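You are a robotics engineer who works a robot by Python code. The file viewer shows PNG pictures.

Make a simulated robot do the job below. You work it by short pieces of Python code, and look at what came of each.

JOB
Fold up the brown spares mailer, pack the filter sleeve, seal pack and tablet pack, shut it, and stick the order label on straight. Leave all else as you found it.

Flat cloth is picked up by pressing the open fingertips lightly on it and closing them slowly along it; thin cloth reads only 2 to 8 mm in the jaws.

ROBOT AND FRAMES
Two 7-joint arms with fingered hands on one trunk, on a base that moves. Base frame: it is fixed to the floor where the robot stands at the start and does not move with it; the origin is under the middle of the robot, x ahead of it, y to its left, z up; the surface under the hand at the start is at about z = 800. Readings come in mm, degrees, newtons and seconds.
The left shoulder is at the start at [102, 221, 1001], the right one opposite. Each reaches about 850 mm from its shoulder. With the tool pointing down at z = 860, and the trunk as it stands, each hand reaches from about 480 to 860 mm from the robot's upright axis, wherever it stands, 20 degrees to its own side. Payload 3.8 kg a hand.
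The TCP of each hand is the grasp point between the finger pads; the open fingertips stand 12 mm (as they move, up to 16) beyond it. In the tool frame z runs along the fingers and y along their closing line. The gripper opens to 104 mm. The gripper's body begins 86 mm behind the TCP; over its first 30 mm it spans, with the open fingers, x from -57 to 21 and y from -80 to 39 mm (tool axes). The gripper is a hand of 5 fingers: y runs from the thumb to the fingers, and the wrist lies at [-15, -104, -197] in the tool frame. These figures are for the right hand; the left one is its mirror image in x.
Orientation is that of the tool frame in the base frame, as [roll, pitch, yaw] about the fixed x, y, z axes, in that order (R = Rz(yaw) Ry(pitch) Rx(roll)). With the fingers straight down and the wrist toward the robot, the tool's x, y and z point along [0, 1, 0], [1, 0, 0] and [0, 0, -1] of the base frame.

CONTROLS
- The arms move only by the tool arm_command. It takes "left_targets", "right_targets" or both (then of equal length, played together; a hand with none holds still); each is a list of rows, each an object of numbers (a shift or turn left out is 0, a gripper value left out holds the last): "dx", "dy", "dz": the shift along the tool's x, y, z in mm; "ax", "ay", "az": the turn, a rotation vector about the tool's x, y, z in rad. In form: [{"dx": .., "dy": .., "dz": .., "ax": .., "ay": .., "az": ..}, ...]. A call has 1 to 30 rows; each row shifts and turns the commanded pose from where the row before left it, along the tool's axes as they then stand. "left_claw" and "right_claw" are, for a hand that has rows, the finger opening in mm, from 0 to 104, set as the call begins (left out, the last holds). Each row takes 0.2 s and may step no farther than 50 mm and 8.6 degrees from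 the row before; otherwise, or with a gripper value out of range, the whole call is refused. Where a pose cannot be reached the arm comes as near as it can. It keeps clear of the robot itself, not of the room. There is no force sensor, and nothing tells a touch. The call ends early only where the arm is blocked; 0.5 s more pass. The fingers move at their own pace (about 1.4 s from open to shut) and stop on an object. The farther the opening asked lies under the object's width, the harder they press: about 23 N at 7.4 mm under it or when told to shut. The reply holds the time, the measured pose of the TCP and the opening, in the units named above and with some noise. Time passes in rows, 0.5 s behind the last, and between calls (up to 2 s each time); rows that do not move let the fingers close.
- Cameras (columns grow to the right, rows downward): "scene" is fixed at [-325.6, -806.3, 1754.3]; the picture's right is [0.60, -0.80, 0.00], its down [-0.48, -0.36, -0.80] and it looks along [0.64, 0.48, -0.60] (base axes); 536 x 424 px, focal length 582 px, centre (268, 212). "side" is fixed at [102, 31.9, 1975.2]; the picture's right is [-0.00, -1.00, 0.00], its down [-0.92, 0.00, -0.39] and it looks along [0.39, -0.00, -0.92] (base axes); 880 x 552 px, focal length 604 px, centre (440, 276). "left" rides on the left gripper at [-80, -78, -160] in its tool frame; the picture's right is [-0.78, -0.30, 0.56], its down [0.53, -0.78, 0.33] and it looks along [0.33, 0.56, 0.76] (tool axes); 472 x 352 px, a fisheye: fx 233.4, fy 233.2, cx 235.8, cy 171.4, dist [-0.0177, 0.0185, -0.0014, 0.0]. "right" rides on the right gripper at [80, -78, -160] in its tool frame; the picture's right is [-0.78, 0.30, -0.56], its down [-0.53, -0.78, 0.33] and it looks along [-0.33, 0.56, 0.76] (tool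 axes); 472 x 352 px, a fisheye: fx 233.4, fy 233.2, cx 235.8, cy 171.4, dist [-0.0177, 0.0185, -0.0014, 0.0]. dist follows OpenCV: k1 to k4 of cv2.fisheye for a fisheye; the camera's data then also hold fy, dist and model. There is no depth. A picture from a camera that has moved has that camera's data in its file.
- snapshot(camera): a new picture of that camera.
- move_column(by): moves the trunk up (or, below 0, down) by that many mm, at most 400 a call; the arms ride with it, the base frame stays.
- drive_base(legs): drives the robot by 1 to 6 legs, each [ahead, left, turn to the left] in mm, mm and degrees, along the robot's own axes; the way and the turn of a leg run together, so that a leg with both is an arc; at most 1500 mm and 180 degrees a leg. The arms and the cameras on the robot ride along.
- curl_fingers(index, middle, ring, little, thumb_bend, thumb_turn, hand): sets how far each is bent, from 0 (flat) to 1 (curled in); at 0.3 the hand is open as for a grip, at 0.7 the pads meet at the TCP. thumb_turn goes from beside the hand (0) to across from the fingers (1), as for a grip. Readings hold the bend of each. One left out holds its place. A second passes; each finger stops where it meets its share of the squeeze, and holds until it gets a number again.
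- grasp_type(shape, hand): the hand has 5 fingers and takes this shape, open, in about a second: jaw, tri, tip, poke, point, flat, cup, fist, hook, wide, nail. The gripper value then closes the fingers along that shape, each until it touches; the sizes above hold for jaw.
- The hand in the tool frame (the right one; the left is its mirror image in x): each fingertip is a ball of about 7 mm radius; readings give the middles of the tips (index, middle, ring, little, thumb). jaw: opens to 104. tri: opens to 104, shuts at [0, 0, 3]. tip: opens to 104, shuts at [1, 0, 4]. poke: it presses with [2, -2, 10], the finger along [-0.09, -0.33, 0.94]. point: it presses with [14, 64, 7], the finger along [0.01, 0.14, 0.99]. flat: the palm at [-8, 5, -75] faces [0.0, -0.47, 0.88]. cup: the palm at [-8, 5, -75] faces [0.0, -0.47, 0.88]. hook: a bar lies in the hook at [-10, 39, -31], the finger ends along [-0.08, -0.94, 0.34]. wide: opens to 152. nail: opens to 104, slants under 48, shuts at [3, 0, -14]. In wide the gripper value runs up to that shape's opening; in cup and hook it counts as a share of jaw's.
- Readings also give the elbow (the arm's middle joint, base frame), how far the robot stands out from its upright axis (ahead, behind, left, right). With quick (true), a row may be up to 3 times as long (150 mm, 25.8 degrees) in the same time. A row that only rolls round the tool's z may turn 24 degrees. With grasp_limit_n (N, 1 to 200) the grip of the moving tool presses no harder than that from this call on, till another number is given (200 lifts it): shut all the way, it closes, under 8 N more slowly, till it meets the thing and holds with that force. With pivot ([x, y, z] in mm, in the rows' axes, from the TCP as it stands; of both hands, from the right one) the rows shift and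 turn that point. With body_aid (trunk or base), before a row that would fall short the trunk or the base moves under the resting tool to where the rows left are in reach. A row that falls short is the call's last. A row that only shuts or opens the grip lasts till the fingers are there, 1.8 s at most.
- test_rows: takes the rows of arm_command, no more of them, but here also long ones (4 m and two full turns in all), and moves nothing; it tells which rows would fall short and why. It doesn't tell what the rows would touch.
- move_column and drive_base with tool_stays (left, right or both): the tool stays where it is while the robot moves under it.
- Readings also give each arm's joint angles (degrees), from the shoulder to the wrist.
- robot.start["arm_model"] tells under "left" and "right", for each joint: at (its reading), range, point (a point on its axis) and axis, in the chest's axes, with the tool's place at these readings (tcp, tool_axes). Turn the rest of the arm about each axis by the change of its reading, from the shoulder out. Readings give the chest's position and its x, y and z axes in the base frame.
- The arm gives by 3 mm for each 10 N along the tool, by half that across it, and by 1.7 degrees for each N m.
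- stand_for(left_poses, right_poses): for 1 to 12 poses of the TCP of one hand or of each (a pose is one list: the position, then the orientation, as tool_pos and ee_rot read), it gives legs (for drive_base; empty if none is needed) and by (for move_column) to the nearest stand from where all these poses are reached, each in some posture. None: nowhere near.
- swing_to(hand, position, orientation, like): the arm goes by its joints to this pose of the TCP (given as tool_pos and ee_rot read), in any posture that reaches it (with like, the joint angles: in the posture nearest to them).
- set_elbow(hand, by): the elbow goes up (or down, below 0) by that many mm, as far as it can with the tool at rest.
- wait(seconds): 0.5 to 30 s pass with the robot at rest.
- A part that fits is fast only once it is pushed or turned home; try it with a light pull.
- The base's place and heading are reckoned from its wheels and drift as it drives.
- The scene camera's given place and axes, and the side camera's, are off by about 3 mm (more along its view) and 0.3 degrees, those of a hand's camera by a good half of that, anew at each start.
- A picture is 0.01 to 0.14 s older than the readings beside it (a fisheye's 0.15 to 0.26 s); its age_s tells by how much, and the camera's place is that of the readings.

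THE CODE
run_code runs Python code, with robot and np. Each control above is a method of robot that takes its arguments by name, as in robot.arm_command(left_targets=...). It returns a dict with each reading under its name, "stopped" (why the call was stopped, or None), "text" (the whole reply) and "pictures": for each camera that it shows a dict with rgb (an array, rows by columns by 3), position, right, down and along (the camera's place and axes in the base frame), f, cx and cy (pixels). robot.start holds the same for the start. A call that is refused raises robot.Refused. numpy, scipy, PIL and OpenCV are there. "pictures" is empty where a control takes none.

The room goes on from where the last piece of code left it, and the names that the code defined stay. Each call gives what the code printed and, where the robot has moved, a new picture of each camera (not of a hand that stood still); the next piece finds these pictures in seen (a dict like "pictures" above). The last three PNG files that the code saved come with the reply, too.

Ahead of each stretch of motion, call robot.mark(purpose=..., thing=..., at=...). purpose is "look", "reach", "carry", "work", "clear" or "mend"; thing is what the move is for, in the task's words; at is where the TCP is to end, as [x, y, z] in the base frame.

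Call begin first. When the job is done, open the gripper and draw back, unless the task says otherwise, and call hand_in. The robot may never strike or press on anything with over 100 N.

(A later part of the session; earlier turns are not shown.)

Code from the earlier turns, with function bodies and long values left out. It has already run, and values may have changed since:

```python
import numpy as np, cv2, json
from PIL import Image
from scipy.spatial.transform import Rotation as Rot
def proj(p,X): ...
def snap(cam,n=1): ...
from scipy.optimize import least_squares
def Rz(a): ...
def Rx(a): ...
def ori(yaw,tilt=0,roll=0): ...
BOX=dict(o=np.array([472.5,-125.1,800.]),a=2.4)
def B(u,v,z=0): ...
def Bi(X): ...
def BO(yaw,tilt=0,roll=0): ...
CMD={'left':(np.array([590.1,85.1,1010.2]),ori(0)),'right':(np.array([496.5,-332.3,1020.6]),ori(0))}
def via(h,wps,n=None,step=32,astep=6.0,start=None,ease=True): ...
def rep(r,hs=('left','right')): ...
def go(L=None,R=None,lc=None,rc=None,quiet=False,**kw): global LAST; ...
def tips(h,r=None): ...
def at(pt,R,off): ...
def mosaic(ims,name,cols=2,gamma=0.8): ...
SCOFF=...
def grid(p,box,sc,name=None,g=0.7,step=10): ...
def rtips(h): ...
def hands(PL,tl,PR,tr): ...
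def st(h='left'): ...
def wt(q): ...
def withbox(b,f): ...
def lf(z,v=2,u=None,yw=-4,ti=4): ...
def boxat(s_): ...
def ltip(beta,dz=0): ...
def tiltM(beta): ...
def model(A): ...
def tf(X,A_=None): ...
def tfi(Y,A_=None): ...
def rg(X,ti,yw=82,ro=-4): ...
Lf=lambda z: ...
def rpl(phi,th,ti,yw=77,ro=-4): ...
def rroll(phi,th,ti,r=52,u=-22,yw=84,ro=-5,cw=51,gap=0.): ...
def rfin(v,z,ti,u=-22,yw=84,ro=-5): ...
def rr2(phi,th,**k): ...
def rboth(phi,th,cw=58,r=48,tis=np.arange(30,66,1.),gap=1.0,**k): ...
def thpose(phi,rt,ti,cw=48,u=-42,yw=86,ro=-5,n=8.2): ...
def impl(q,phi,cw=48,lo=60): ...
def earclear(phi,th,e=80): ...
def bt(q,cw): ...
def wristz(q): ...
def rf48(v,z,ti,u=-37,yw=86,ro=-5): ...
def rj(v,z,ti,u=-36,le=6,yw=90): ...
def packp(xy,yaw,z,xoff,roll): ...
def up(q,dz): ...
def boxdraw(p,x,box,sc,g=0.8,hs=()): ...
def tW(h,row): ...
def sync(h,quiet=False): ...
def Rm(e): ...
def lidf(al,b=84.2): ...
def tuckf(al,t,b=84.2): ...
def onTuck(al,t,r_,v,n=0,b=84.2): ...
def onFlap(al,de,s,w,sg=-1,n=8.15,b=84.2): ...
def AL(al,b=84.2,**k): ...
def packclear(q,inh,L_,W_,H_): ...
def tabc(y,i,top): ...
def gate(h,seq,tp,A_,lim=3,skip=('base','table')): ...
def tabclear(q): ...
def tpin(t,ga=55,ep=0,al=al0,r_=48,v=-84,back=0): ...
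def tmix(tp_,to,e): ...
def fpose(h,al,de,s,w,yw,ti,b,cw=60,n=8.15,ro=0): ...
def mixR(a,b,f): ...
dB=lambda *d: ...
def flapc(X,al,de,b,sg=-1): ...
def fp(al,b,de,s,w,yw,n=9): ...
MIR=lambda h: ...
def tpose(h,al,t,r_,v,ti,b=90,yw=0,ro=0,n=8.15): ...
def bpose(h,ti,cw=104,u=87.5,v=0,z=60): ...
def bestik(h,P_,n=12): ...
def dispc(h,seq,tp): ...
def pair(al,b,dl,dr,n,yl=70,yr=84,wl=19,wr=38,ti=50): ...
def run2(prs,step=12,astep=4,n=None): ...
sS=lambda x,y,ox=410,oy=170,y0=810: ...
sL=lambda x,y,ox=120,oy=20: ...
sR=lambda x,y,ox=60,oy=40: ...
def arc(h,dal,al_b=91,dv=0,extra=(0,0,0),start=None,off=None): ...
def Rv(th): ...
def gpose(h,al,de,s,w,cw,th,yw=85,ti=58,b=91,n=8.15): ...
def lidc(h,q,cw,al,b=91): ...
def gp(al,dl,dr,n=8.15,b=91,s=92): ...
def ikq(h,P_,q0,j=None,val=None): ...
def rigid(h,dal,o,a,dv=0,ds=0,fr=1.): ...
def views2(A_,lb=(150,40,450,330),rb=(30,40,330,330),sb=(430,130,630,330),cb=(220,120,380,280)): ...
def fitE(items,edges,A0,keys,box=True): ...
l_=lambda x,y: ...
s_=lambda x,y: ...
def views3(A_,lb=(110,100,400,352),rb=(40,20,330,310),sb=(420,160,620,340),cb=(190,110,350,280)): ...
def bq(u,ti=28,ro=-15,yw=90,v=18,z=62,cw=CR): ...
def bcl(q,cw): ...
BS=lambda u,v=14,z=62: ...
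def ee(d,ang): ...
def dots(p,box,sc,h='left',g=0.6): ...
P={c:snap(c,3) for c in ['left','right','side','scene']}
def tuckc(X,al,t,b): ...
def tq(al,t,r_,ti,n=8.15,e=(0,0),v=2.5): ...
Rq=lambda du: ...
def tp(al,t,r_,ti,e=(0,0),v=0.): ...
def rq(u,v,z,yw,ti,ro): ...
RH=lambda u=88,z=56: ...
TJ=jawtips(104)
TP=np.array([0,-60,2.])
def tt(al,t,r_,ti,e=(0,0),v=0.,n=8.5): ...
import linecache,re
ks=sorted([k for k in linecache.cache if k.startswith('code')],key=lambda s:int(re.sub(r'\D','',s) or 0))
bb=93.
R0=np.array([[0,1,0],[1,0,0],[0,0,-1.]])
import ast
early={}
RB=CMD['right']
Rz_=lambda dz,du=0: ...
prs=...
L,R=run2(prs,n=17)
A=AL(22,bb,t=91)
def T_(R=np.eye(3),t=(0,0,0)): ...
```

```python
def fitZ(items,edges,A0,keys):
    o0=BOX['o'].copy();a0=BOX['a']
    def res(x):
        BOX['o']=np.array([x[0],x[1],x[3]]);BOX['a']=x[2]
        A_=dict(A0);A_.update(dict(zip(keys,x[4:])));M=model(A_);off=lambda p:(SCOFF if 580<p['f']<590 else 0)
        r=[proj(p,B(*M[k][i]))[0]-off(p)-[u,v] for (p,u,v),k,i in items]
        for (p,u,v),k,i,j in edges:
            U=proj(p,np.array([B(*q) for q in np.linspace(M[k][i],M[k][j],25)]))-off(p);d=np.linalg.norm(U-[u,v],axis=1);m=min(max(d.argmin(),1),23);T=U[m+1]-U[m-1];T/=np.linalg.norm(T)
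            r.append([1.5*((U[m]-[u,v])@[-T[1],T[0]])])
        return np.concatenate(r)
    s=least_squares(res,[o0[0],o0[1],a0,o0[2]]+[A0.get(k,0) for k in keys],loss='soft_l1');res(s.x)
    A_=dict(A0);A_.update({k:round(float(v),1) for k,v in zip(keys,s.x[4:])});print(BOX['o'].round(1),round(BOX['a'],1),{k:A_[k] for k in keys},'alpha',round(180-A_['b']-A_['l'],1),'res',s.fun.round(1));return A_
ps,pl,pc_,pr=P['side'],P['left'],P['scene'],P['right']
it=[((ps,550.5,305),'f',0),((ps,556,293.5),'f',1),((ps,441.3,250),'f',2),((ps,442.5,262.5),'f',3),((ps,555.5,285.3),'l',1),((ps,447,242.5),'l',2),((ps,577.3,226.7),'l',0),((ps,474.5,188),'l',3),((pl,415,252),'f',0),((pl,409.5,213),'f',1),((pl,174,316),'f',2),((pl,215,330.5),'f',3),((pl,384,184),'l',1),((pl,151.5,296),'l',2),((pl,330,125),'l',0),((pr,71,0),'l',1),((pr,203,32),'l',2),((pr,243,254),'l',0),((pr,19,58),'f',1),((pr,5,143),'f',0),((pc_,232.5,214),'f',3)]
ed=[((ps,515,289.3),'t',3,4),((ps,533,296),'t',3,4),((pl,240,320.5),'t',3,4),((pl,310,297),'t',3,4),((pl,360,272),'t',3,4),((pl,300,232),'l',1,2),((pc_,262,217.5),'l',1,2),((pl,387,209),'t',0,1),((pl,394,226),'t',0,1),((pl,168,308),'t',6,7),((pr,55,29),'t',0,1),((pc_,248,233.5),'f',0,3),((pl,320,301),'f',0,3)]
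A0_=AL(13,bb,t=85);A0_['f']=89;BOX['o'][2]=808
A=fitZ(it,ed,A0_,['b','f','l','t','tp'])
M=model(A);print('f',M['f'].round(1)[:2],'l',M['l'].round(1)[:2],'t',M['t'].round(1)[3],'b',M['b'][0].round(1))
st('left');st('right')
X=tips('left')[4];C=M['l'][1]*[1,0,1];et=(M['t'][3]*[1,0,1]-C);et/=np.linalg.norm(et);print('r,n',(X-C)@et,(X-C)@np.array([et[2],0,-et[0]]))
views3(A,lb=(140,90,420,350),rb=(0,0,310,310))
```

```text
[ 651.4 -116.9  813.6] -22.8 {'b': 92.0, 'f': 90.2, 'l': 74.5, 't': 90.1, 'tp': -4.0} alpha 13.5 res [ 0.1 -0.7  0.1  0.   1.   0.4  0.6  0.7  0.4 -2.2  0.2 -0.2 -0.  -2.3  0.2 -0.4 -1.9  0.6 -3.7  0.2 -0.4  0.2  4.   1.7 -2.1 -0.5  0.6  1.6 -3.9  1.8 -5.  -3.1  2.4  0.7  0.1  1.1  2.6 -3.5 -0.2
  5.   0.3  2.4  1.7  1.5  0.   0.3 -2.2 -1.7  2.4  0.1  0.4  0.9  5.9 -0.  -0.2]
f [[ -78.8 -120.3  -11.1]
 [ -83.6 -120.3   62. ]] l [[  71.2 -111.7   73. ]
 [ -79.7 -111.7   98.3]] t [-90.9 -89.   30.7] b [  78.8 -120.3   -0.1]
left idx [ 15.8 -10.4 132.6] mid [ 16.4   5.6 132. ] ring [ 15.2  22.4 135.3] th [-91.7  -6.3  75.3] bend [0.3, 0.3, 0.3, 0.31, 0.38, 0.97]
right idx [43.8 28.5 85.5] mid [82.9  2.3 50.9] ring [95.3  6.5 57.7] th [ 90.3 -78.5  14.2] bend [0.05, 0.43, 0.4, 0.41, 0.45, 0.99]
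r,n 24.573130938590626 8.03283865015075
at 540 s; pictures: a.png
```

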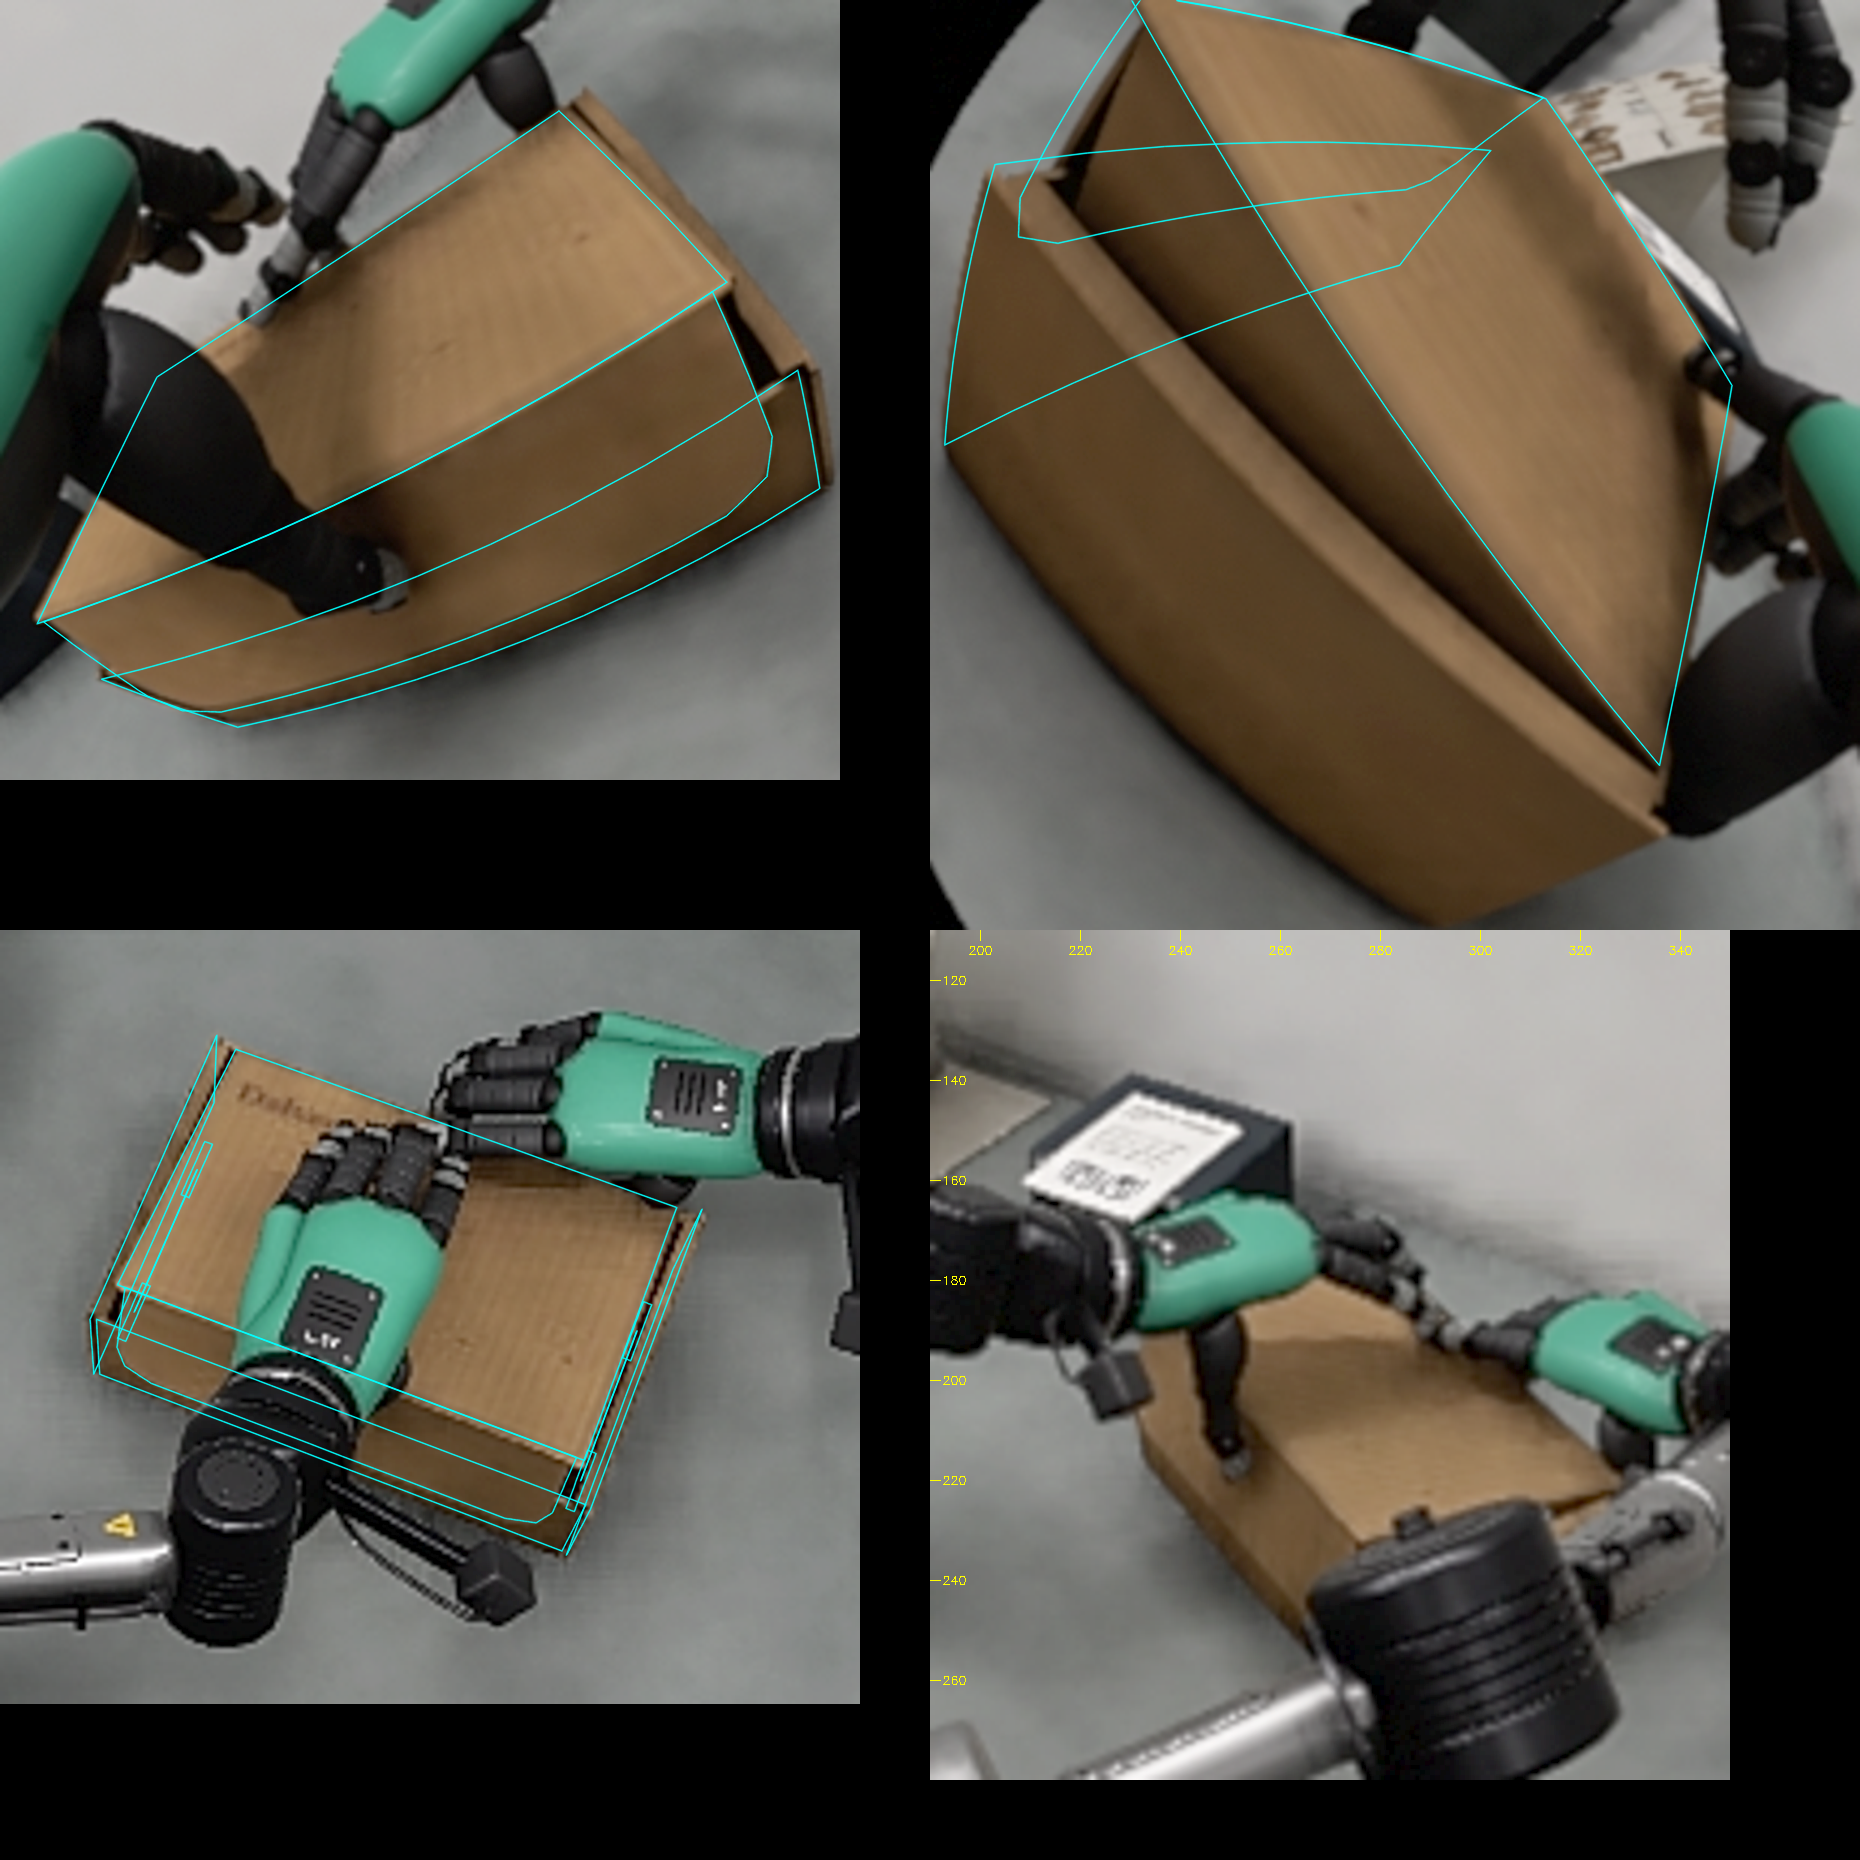

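```python
RL=CMD['left'][1];cth=Bi(CMD['left'][0]+RL@TP);print(cth)
Pth=lambda u,z,Rr=None:at(B(u,cth[1],z),RL if Rr is None else Rr,TP)
R34=Rz(BOX['a'])@Rz(-BOX['a'])@RL@Rx(-4)
print(np.degrees(Rot.from_matrix(BO(0,34)@R34.T).as_rotvec()))
L=via('left',[Pth(cth[0]+5,cth[2]+20),Pth(cth[0]+11,cth[2]+38,R34)],n=10,ease=False)
T3=rtips('right').copy();T3[0]=(12,93,-24)
print([(Bi(p[0]+p[1]@TP).round(0).tolist(),hands(p,TJ,CMD['right'],T3)) for p in L])
```

```text
[-85.4  -5.8  75.1]
[-0.  -0.  -0.5]
[([-84.0, -6.0, 79.0], np.float64(31.0)), ([-83.0, -6.0, 83.0], np.float64(33.0)), ([-82.0, -6.0, 87.0], np.float64(36.0)), ([-81.0, -6.0, 92.0], np.float64(39.0)), ([-80.0, -6.0, 96.0], np.float64(42.0)), ([-79.0, -6.0, 99.0], np.float64(46.0)), ([-78.0, -6.0, 103.0], np.float64(50.0)), ([-77.0, -6.0, 106.0], np.float64(55.0)), ([-76.0, -6.0, 110.0], np.float64(59.0)), ([-74.0, -6.0, 113.0], np.float64(64.0))]
at 540 s; pictures: none, as the robot has not moved
```

```python
robot.mark(purpose='work',thing='tuck flap of the mailer',at=[float(x) for x in L[-1][0]])
LAST=robot.curl_fingers(index=0.0,hand='right');print(rtips('right')[:2]);st('left')
go(L=L);rep(LAST,['right']);st('left');st('right');print(rtips('left')[4],rtips('right')[:2])
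for c in ['left','right','side','scene']: P[c]=snap(c,1)
def look4(lb=(140,100,425,345)): mosaic([grid(P['side'],(430,175,600,315),5.5,step=10),grid(P['left'],lb,3.3,step=10),grid(P['scene'],(205,155,345,265),6.5,step=10),grid(P['right'],(0,0,300,330),2.6,step=20)],'a.png',gamma=0.85)
look4()
```

```text
[[ 11.3  94.2 -20.7]
 [-14.   42.    3.8]]
left idx [ 15.4 -10.5 132.5] mid [ 16.1   5.5 132. ] ring [ 14.8  22.3 135.3] th [-91.2  -5.5  75.8] bend [0.3, 0.3, 0.3, 0.31, 0.38, 0.97]
t 544.1 stopped: None
  left box [-28.3  -5.8 148.3] err [-2.4  0.6 -0. ] rot err [ 0.3  0.7 -0.1] w 93.1 q [127  21 -98 104  37 -59  84] elb [ 370  296 1094]
t 544.1 stopped: None
  right box [ 78.2 -39.4  35.2] err [ 1.1 -2.3 -0.7] rot err [-0.2  0.4 -0.8] w 131.2 q [-54 146  45  52  10  63  77] elb [ 347 -366 1063]
left idx [ 22.4 -10.8 178.2] mid [ 23.2   5.2 177.7] ring [ 21.7  22.  180.9] th [-78.   -5.5 114.3] bend [0.3, 0.3, 0.3, 0.31, 0.38, 0.97]
right idx [43.7 33.2 94.5] mid [82.9  1.2 49.8] ring [94.6  6.2 57.4] th [ 89.1 -79.1  13.8] bend [0.0, 0.44, 0.4, 0.41, 0.46, 0.98]
[ -0.6 -60.2   1.3] [[ 11.6  96.2 -24.5]
 [-14.3  40.8   4.2]]
at 546 s; pictures: scene, right, left, side, a.png
```

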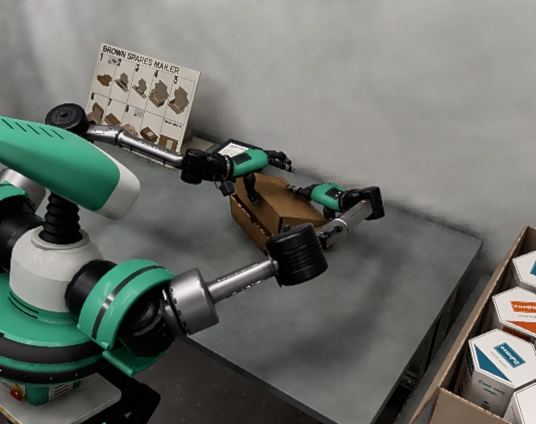

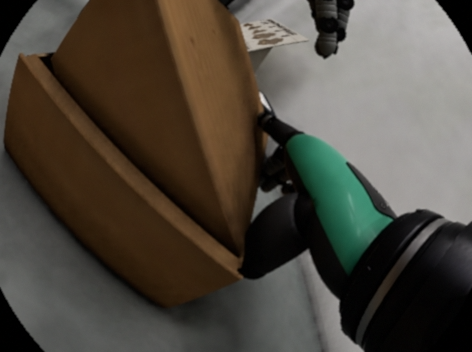

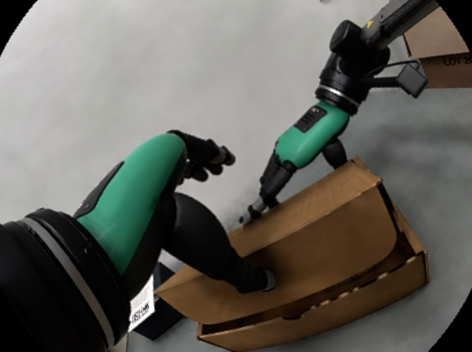

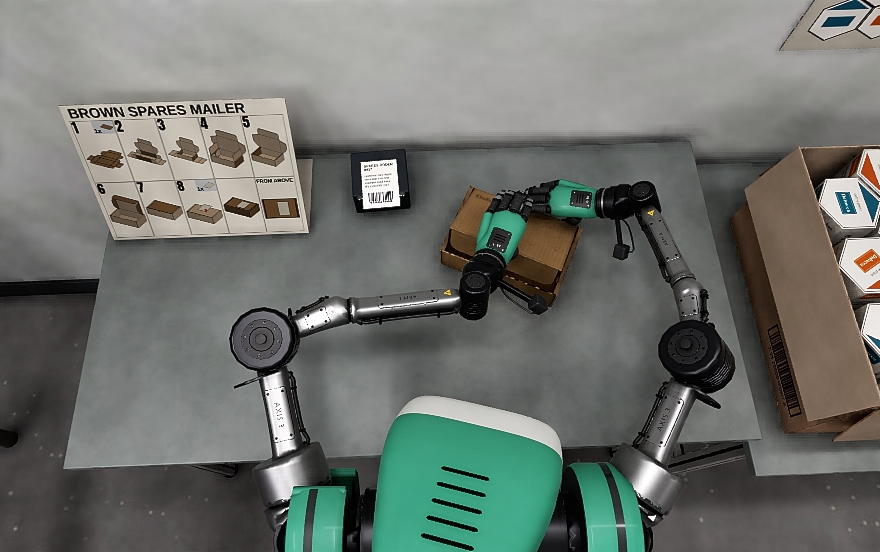

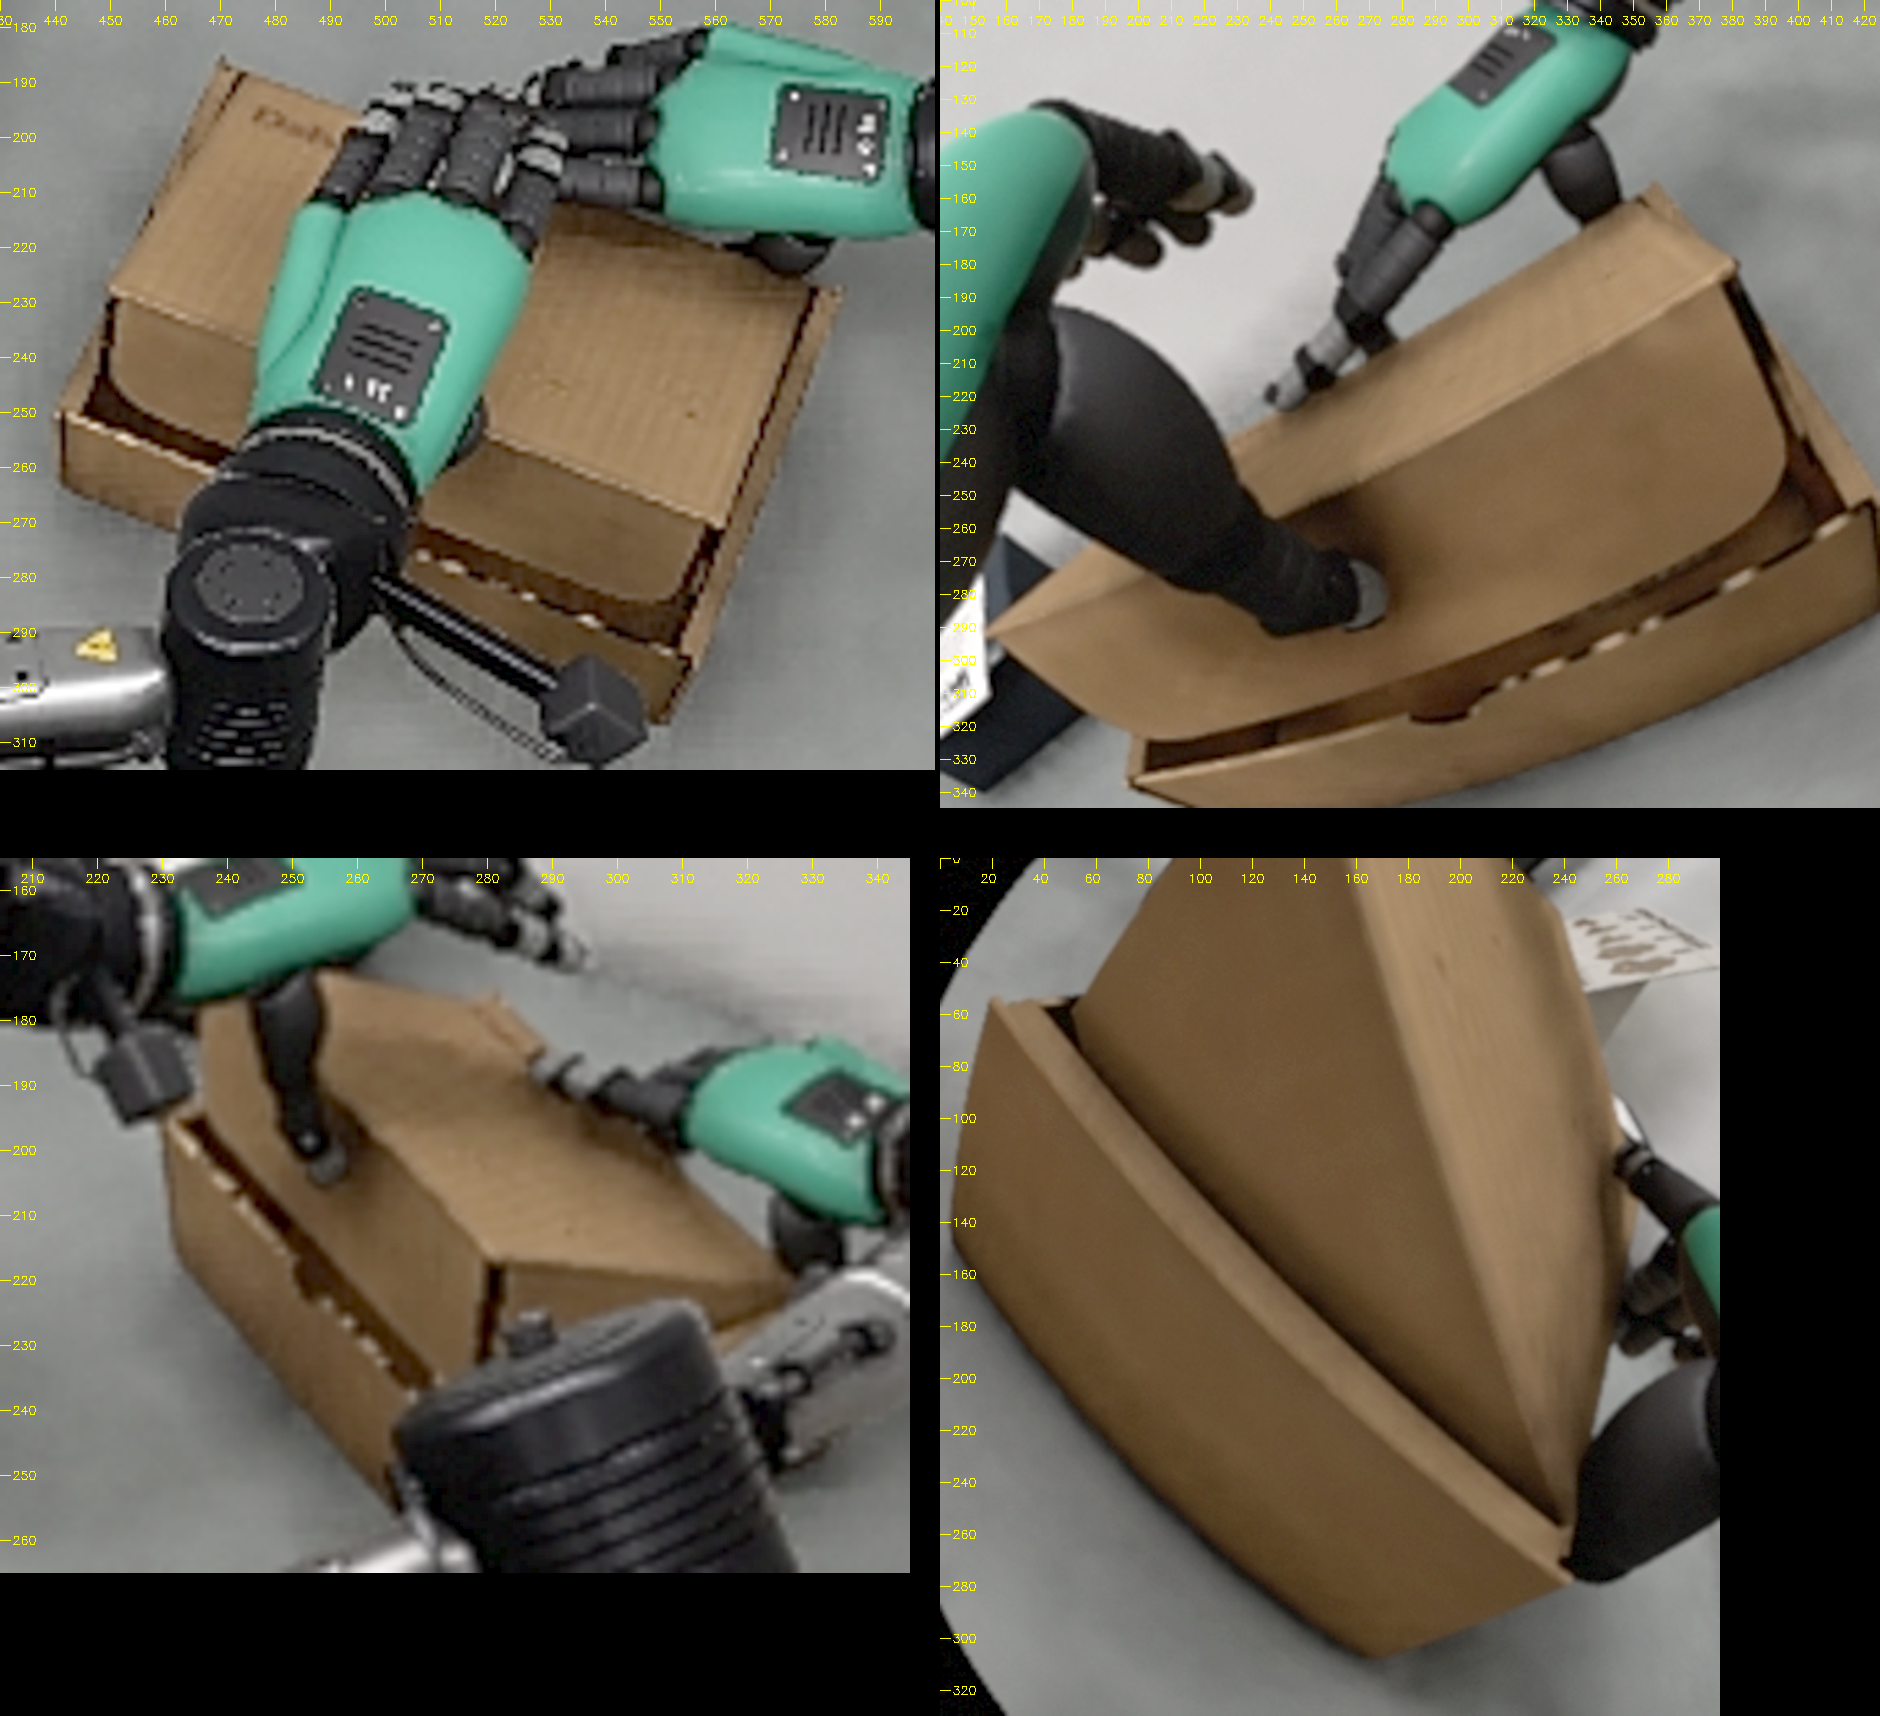

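```python
ps,pl,pc_,pr=P['side'],P['left'],P['scene'],P['right']
it=[((ps,549.5,306.3),'f',0),((ps,555,295),'f',1),((ps,441,250.5),'f',2),((ps,442,263),'f',3),((ps,561,270.8),'l',1),((ps,449.8,227.8),'l',2),((ps,577,227.7),'l',0),((ps,474.5,188.5),'l',3),((pl,421.5,252),'f',1),((pl,197,336),'f',2),((pl,381,180),'l',1),((pl,153.5,291.5),'l',2),((pl,350,161),'l',0),((pr,241,255),'l',0),((pr,19,55),'f',1),((pr,5,143),'f',0),((pc_,232,214.5),'f',3),((pc_,230.5,195.5),'f',2),((pc_,280.5,217),'l',1)]
ed=[((ps,520,275.7),'t',3,4),((ps,540,283),'t',3,4),((ps,468,252.5),'t',3,4),((pl,240,319.3),'t',3,4),((pl,310,297),'t',3,4),((pl,360,271.5),'t',3,4),((pl,300,228.7),'l',1,2),((pl,385,207),'t',0,1),((pl,393,226),'t',0,1),((pl,172,307),'t',6,7),((pc_,248,233.5),'f',0,3),((pc_,250,211.5),'t',3,4),((pc_,265,229.5),'t',3,4),((pl,340,297),'f',1,2),((pl,260,321.5),'f',1,2),((pc_,279,228),'t',0,1)]
A0_=dict(A,l=60,t=105)
A=fitZ(it,ed,A0_,['b','f','l','t','tp'])
def report():
    M=model(A);print('f',M['f'].round(1)[:2,[0,2]].tolist(),'l',M['l'].round(1)[:2,[0,2]].tolist(),'edge',M['t'].round(1)[3],'b',M['b'][0].round(1))
    st('left');st('right')
    X=tips('left')[4];C=M['l'][1]*[1,0,1];et=(M['t'][3]*[1,0,1]-C);et/=np.linalg.norm(et);print('r,n',(X-C)@et,(X-C)@np.array([et[2],0,-et[0]]),'cmd thumb',Bi(CMD['left'][0]+CMD['left'][1]@TP))
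report()
views3(A,lb=(140,90,430,350),rb=(0,0,310,310))
```

```text
[ 648.5 -115.3  811.7] -23.7 {'b': 90.8, 'f': 92.1, 'l': 59.6, 't': 107.5, 'tp': -3.7} alpha 29.6 res [-0.6  0.1 -0.2 -0.6  0.8 -0.7  0.1  0.7 -0.3 -0.6 -0.3 -0.8 -0.1 -1.5  0.6 -0.5 -0.9  1.   0.4  0.6 -0.2  0.6 -1.3  1.4 -1.1 -0.6 -0.7  1.2  5.7 -0.9  0.3  1.   0.1  2.1 -0.1 -0.9  0.2 -1.2  0.3
 -0.5 -3.5  0.7  1.4 -2.9 -0.1 -2.  -1.6  0.1 -1.8  0.9  2.4  1.6 -3.   1.9]
f [[-78.8, -10.3], [-80.9, 63.0]] l [[73.1, 73.2], [-64.5, 140.0]] edge [-74.6 -89.   72.3] b [  78.9 -120.3   -0.1]
left idx [ 25.9 -10.8 180.1] mid [ 26.4   5.2 179.6] ring [ 24.7  22.  182.8] th [-74.5  -7.  116.1] bend [0.3, 0.3, 0.3, 0.31, 0.38, 0.97]
right idx [46.5 33.6 96.4] mid [86.2  2.2 51.7] ring [97.9  7.4 59.3] th [ 93.6 -78.   15.6] bend [0.0, 0.44, 0.4, 0.41, 0.46, 0.98]
r,n 25.09754175805283 6.370860715044238 cmd thumb [-71.   -7.3 115. ]
at 546 s; pictures: a.png
```

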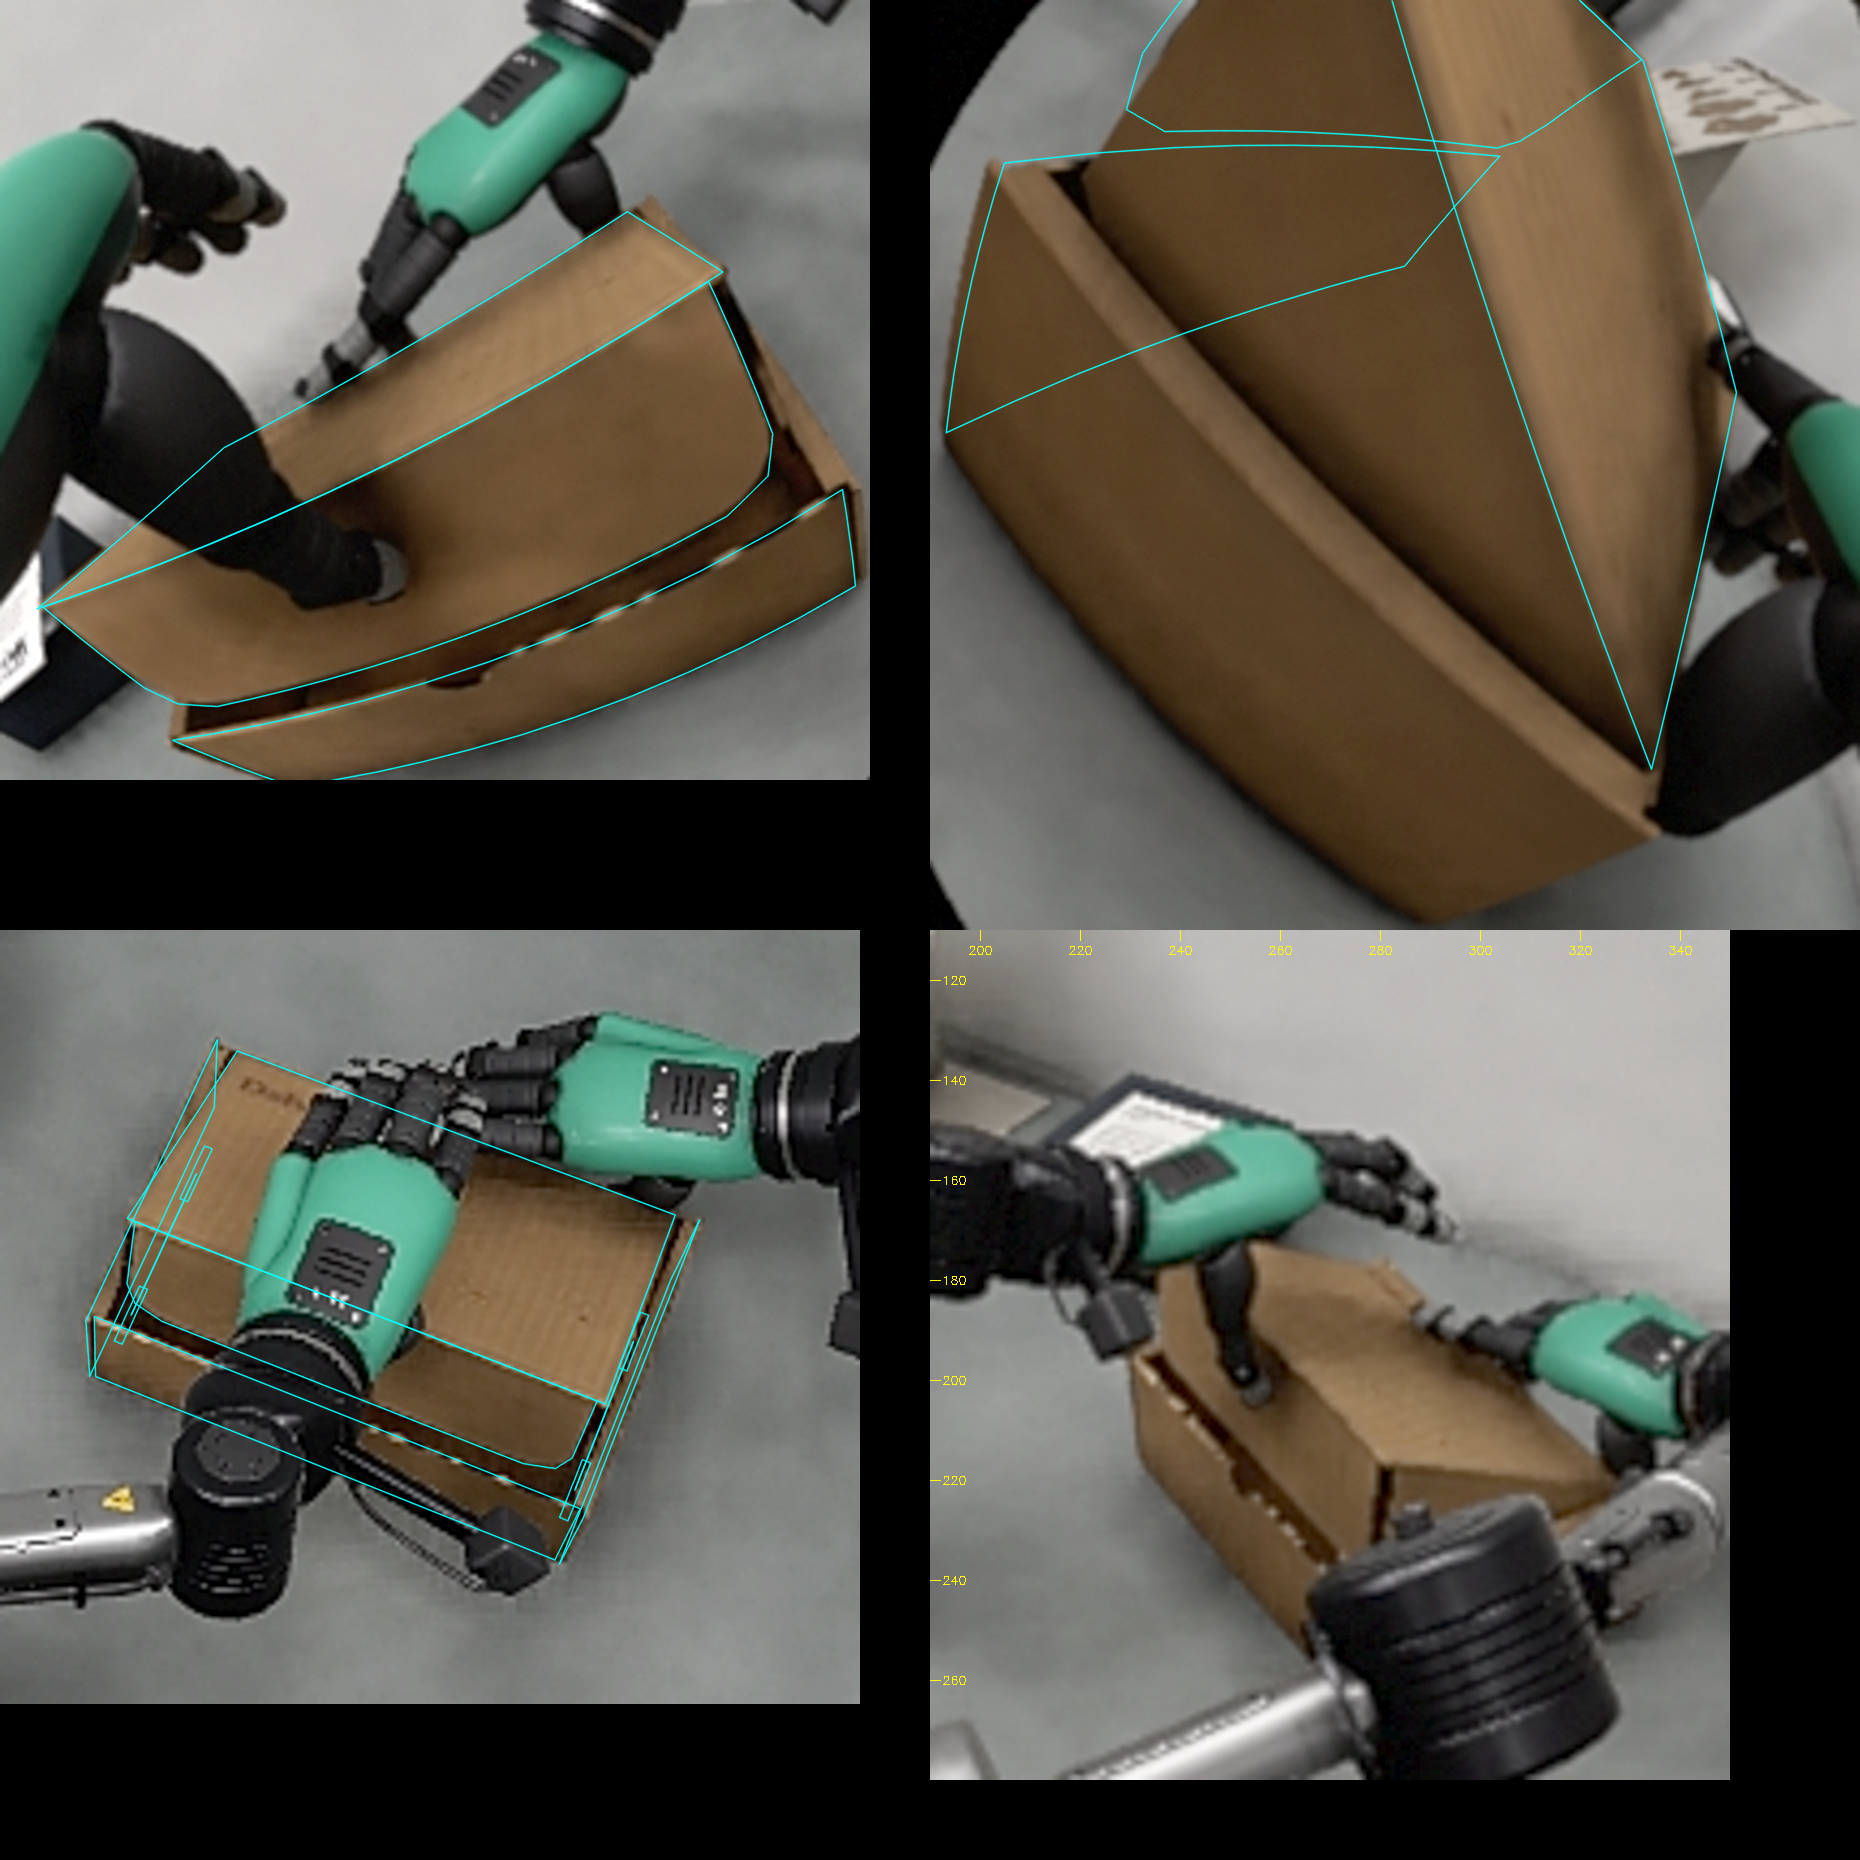

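```python
RL=CMD['left'][1];cth=Bi(CMD['left'][0]+RL@TP);Hh=np.array([73.1,73.2])
rad=np.linalg.norm(cth[[0,2]]-Hh)-0.5;a0_=np.degrees(np.arctan2(cth[2]-Hh[1],Hh[0]-cth[0]));print(rad,a0_)
arc=lambda a:at(B(Hh[0]-rad*np.cos(np.radians(a)),cth[1],Hh[1]+rad*np.sin(np.radians(a))),RL,TP)
RB=CMD['right']
last=arc(3)
prs=[(arc(12),RB),(arc(7),RB),(last,(RB[0]+[0,0,-2],RB[1])),((last[0]+dB(3,0,-2),RL),(RB[0]+[0,0,-12],RB[1]))]
L,R=run2(prs,n=12)
print([(Bi(p[0]+p[1]@TP).round(0).tolist(),hands(p,TJ,r_,rtips('right'))) for p,r_ in zip(L,R)])
robot.mark(purpose='work',thing='tuck flap of the mailer (into the front wall)',at=[float(x) for x in L[-1][0]])
go(L=L,R=R);st('left');st('right');print(rtips('left')[4],rtips('right')[:2])
for c in ['left','right','side','scene']: P[c]=snap(c,1)
look4()
```

```text
149.54178125705337 16.183864432209376
[([-72.0, -7.0, 112.0], np.float64(60.0)), ([-72.0, -7.0, 110.0], np.float64(58.0)), ([-73.0, -7.0, 106.0], np.float64(55.0)), ([-74.0, -7.0, 102.0], np.float64(52.0)), ([-74.0, -7.0, 98.0], np.float64(48.0)), ([-75.0, -7.0, 93.0], np.float64(45.0)), ([-76.0, -7.0, 88.0], np.float64(41.0)), ([-76.0, -7.0, 83.0], np.float64(38.0)), ([-76.0, -7.0, 81.0], np.float64(37.0)), ([-76.0, -7.0, 80.0], np.float64(38.0)), ([-74.0, -7.0, 79.0], np.float64(40.0)), ([-73.0, -7.0, 79.0], np.float64(42.0))]
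t 548.9 stopped: None
  left box [-27.   -7.5 116.3] err [-2.8 -0.3  2.1] rot err [ 0.2  0.8 -0.1] w 93.8 q [ 124   21 -100  106   31  -59   88] elb [ 375  298 1074]
  right box [ 82.8 -37.8  26.8] err [ 2.  -1.9  1. ] rot err [-0.   0.3 -0.6] w 132.0 q [-55 146  45  51  10  63  76] elb [ 351 -367 1055]
left idx [ 23.7 -11.7 146.2] mid [ 24.2   4.3 145.7] ring [ 22.5  21.1 148.8] th [-78.8  -8.1  83.8] bend [0.3, 0.3, 0.3, 0.31, 0.38, 0.97]
right idx [45.7 34.6 88. ] mid [85.3  3.  42.4] ring [98.5  8.1 49.1] th [ 94.3 -77.2   5.2] bend [0.0, 0.43, 0.4, 0.41, 0.46, 0.98]
[ -0.5 -61.1  -1.1] [[ 12.6  97.7 -25.8]
 [-13.   41.6   3.4]]
at 550 s; pictures: scene, right, left, side, a.png
```

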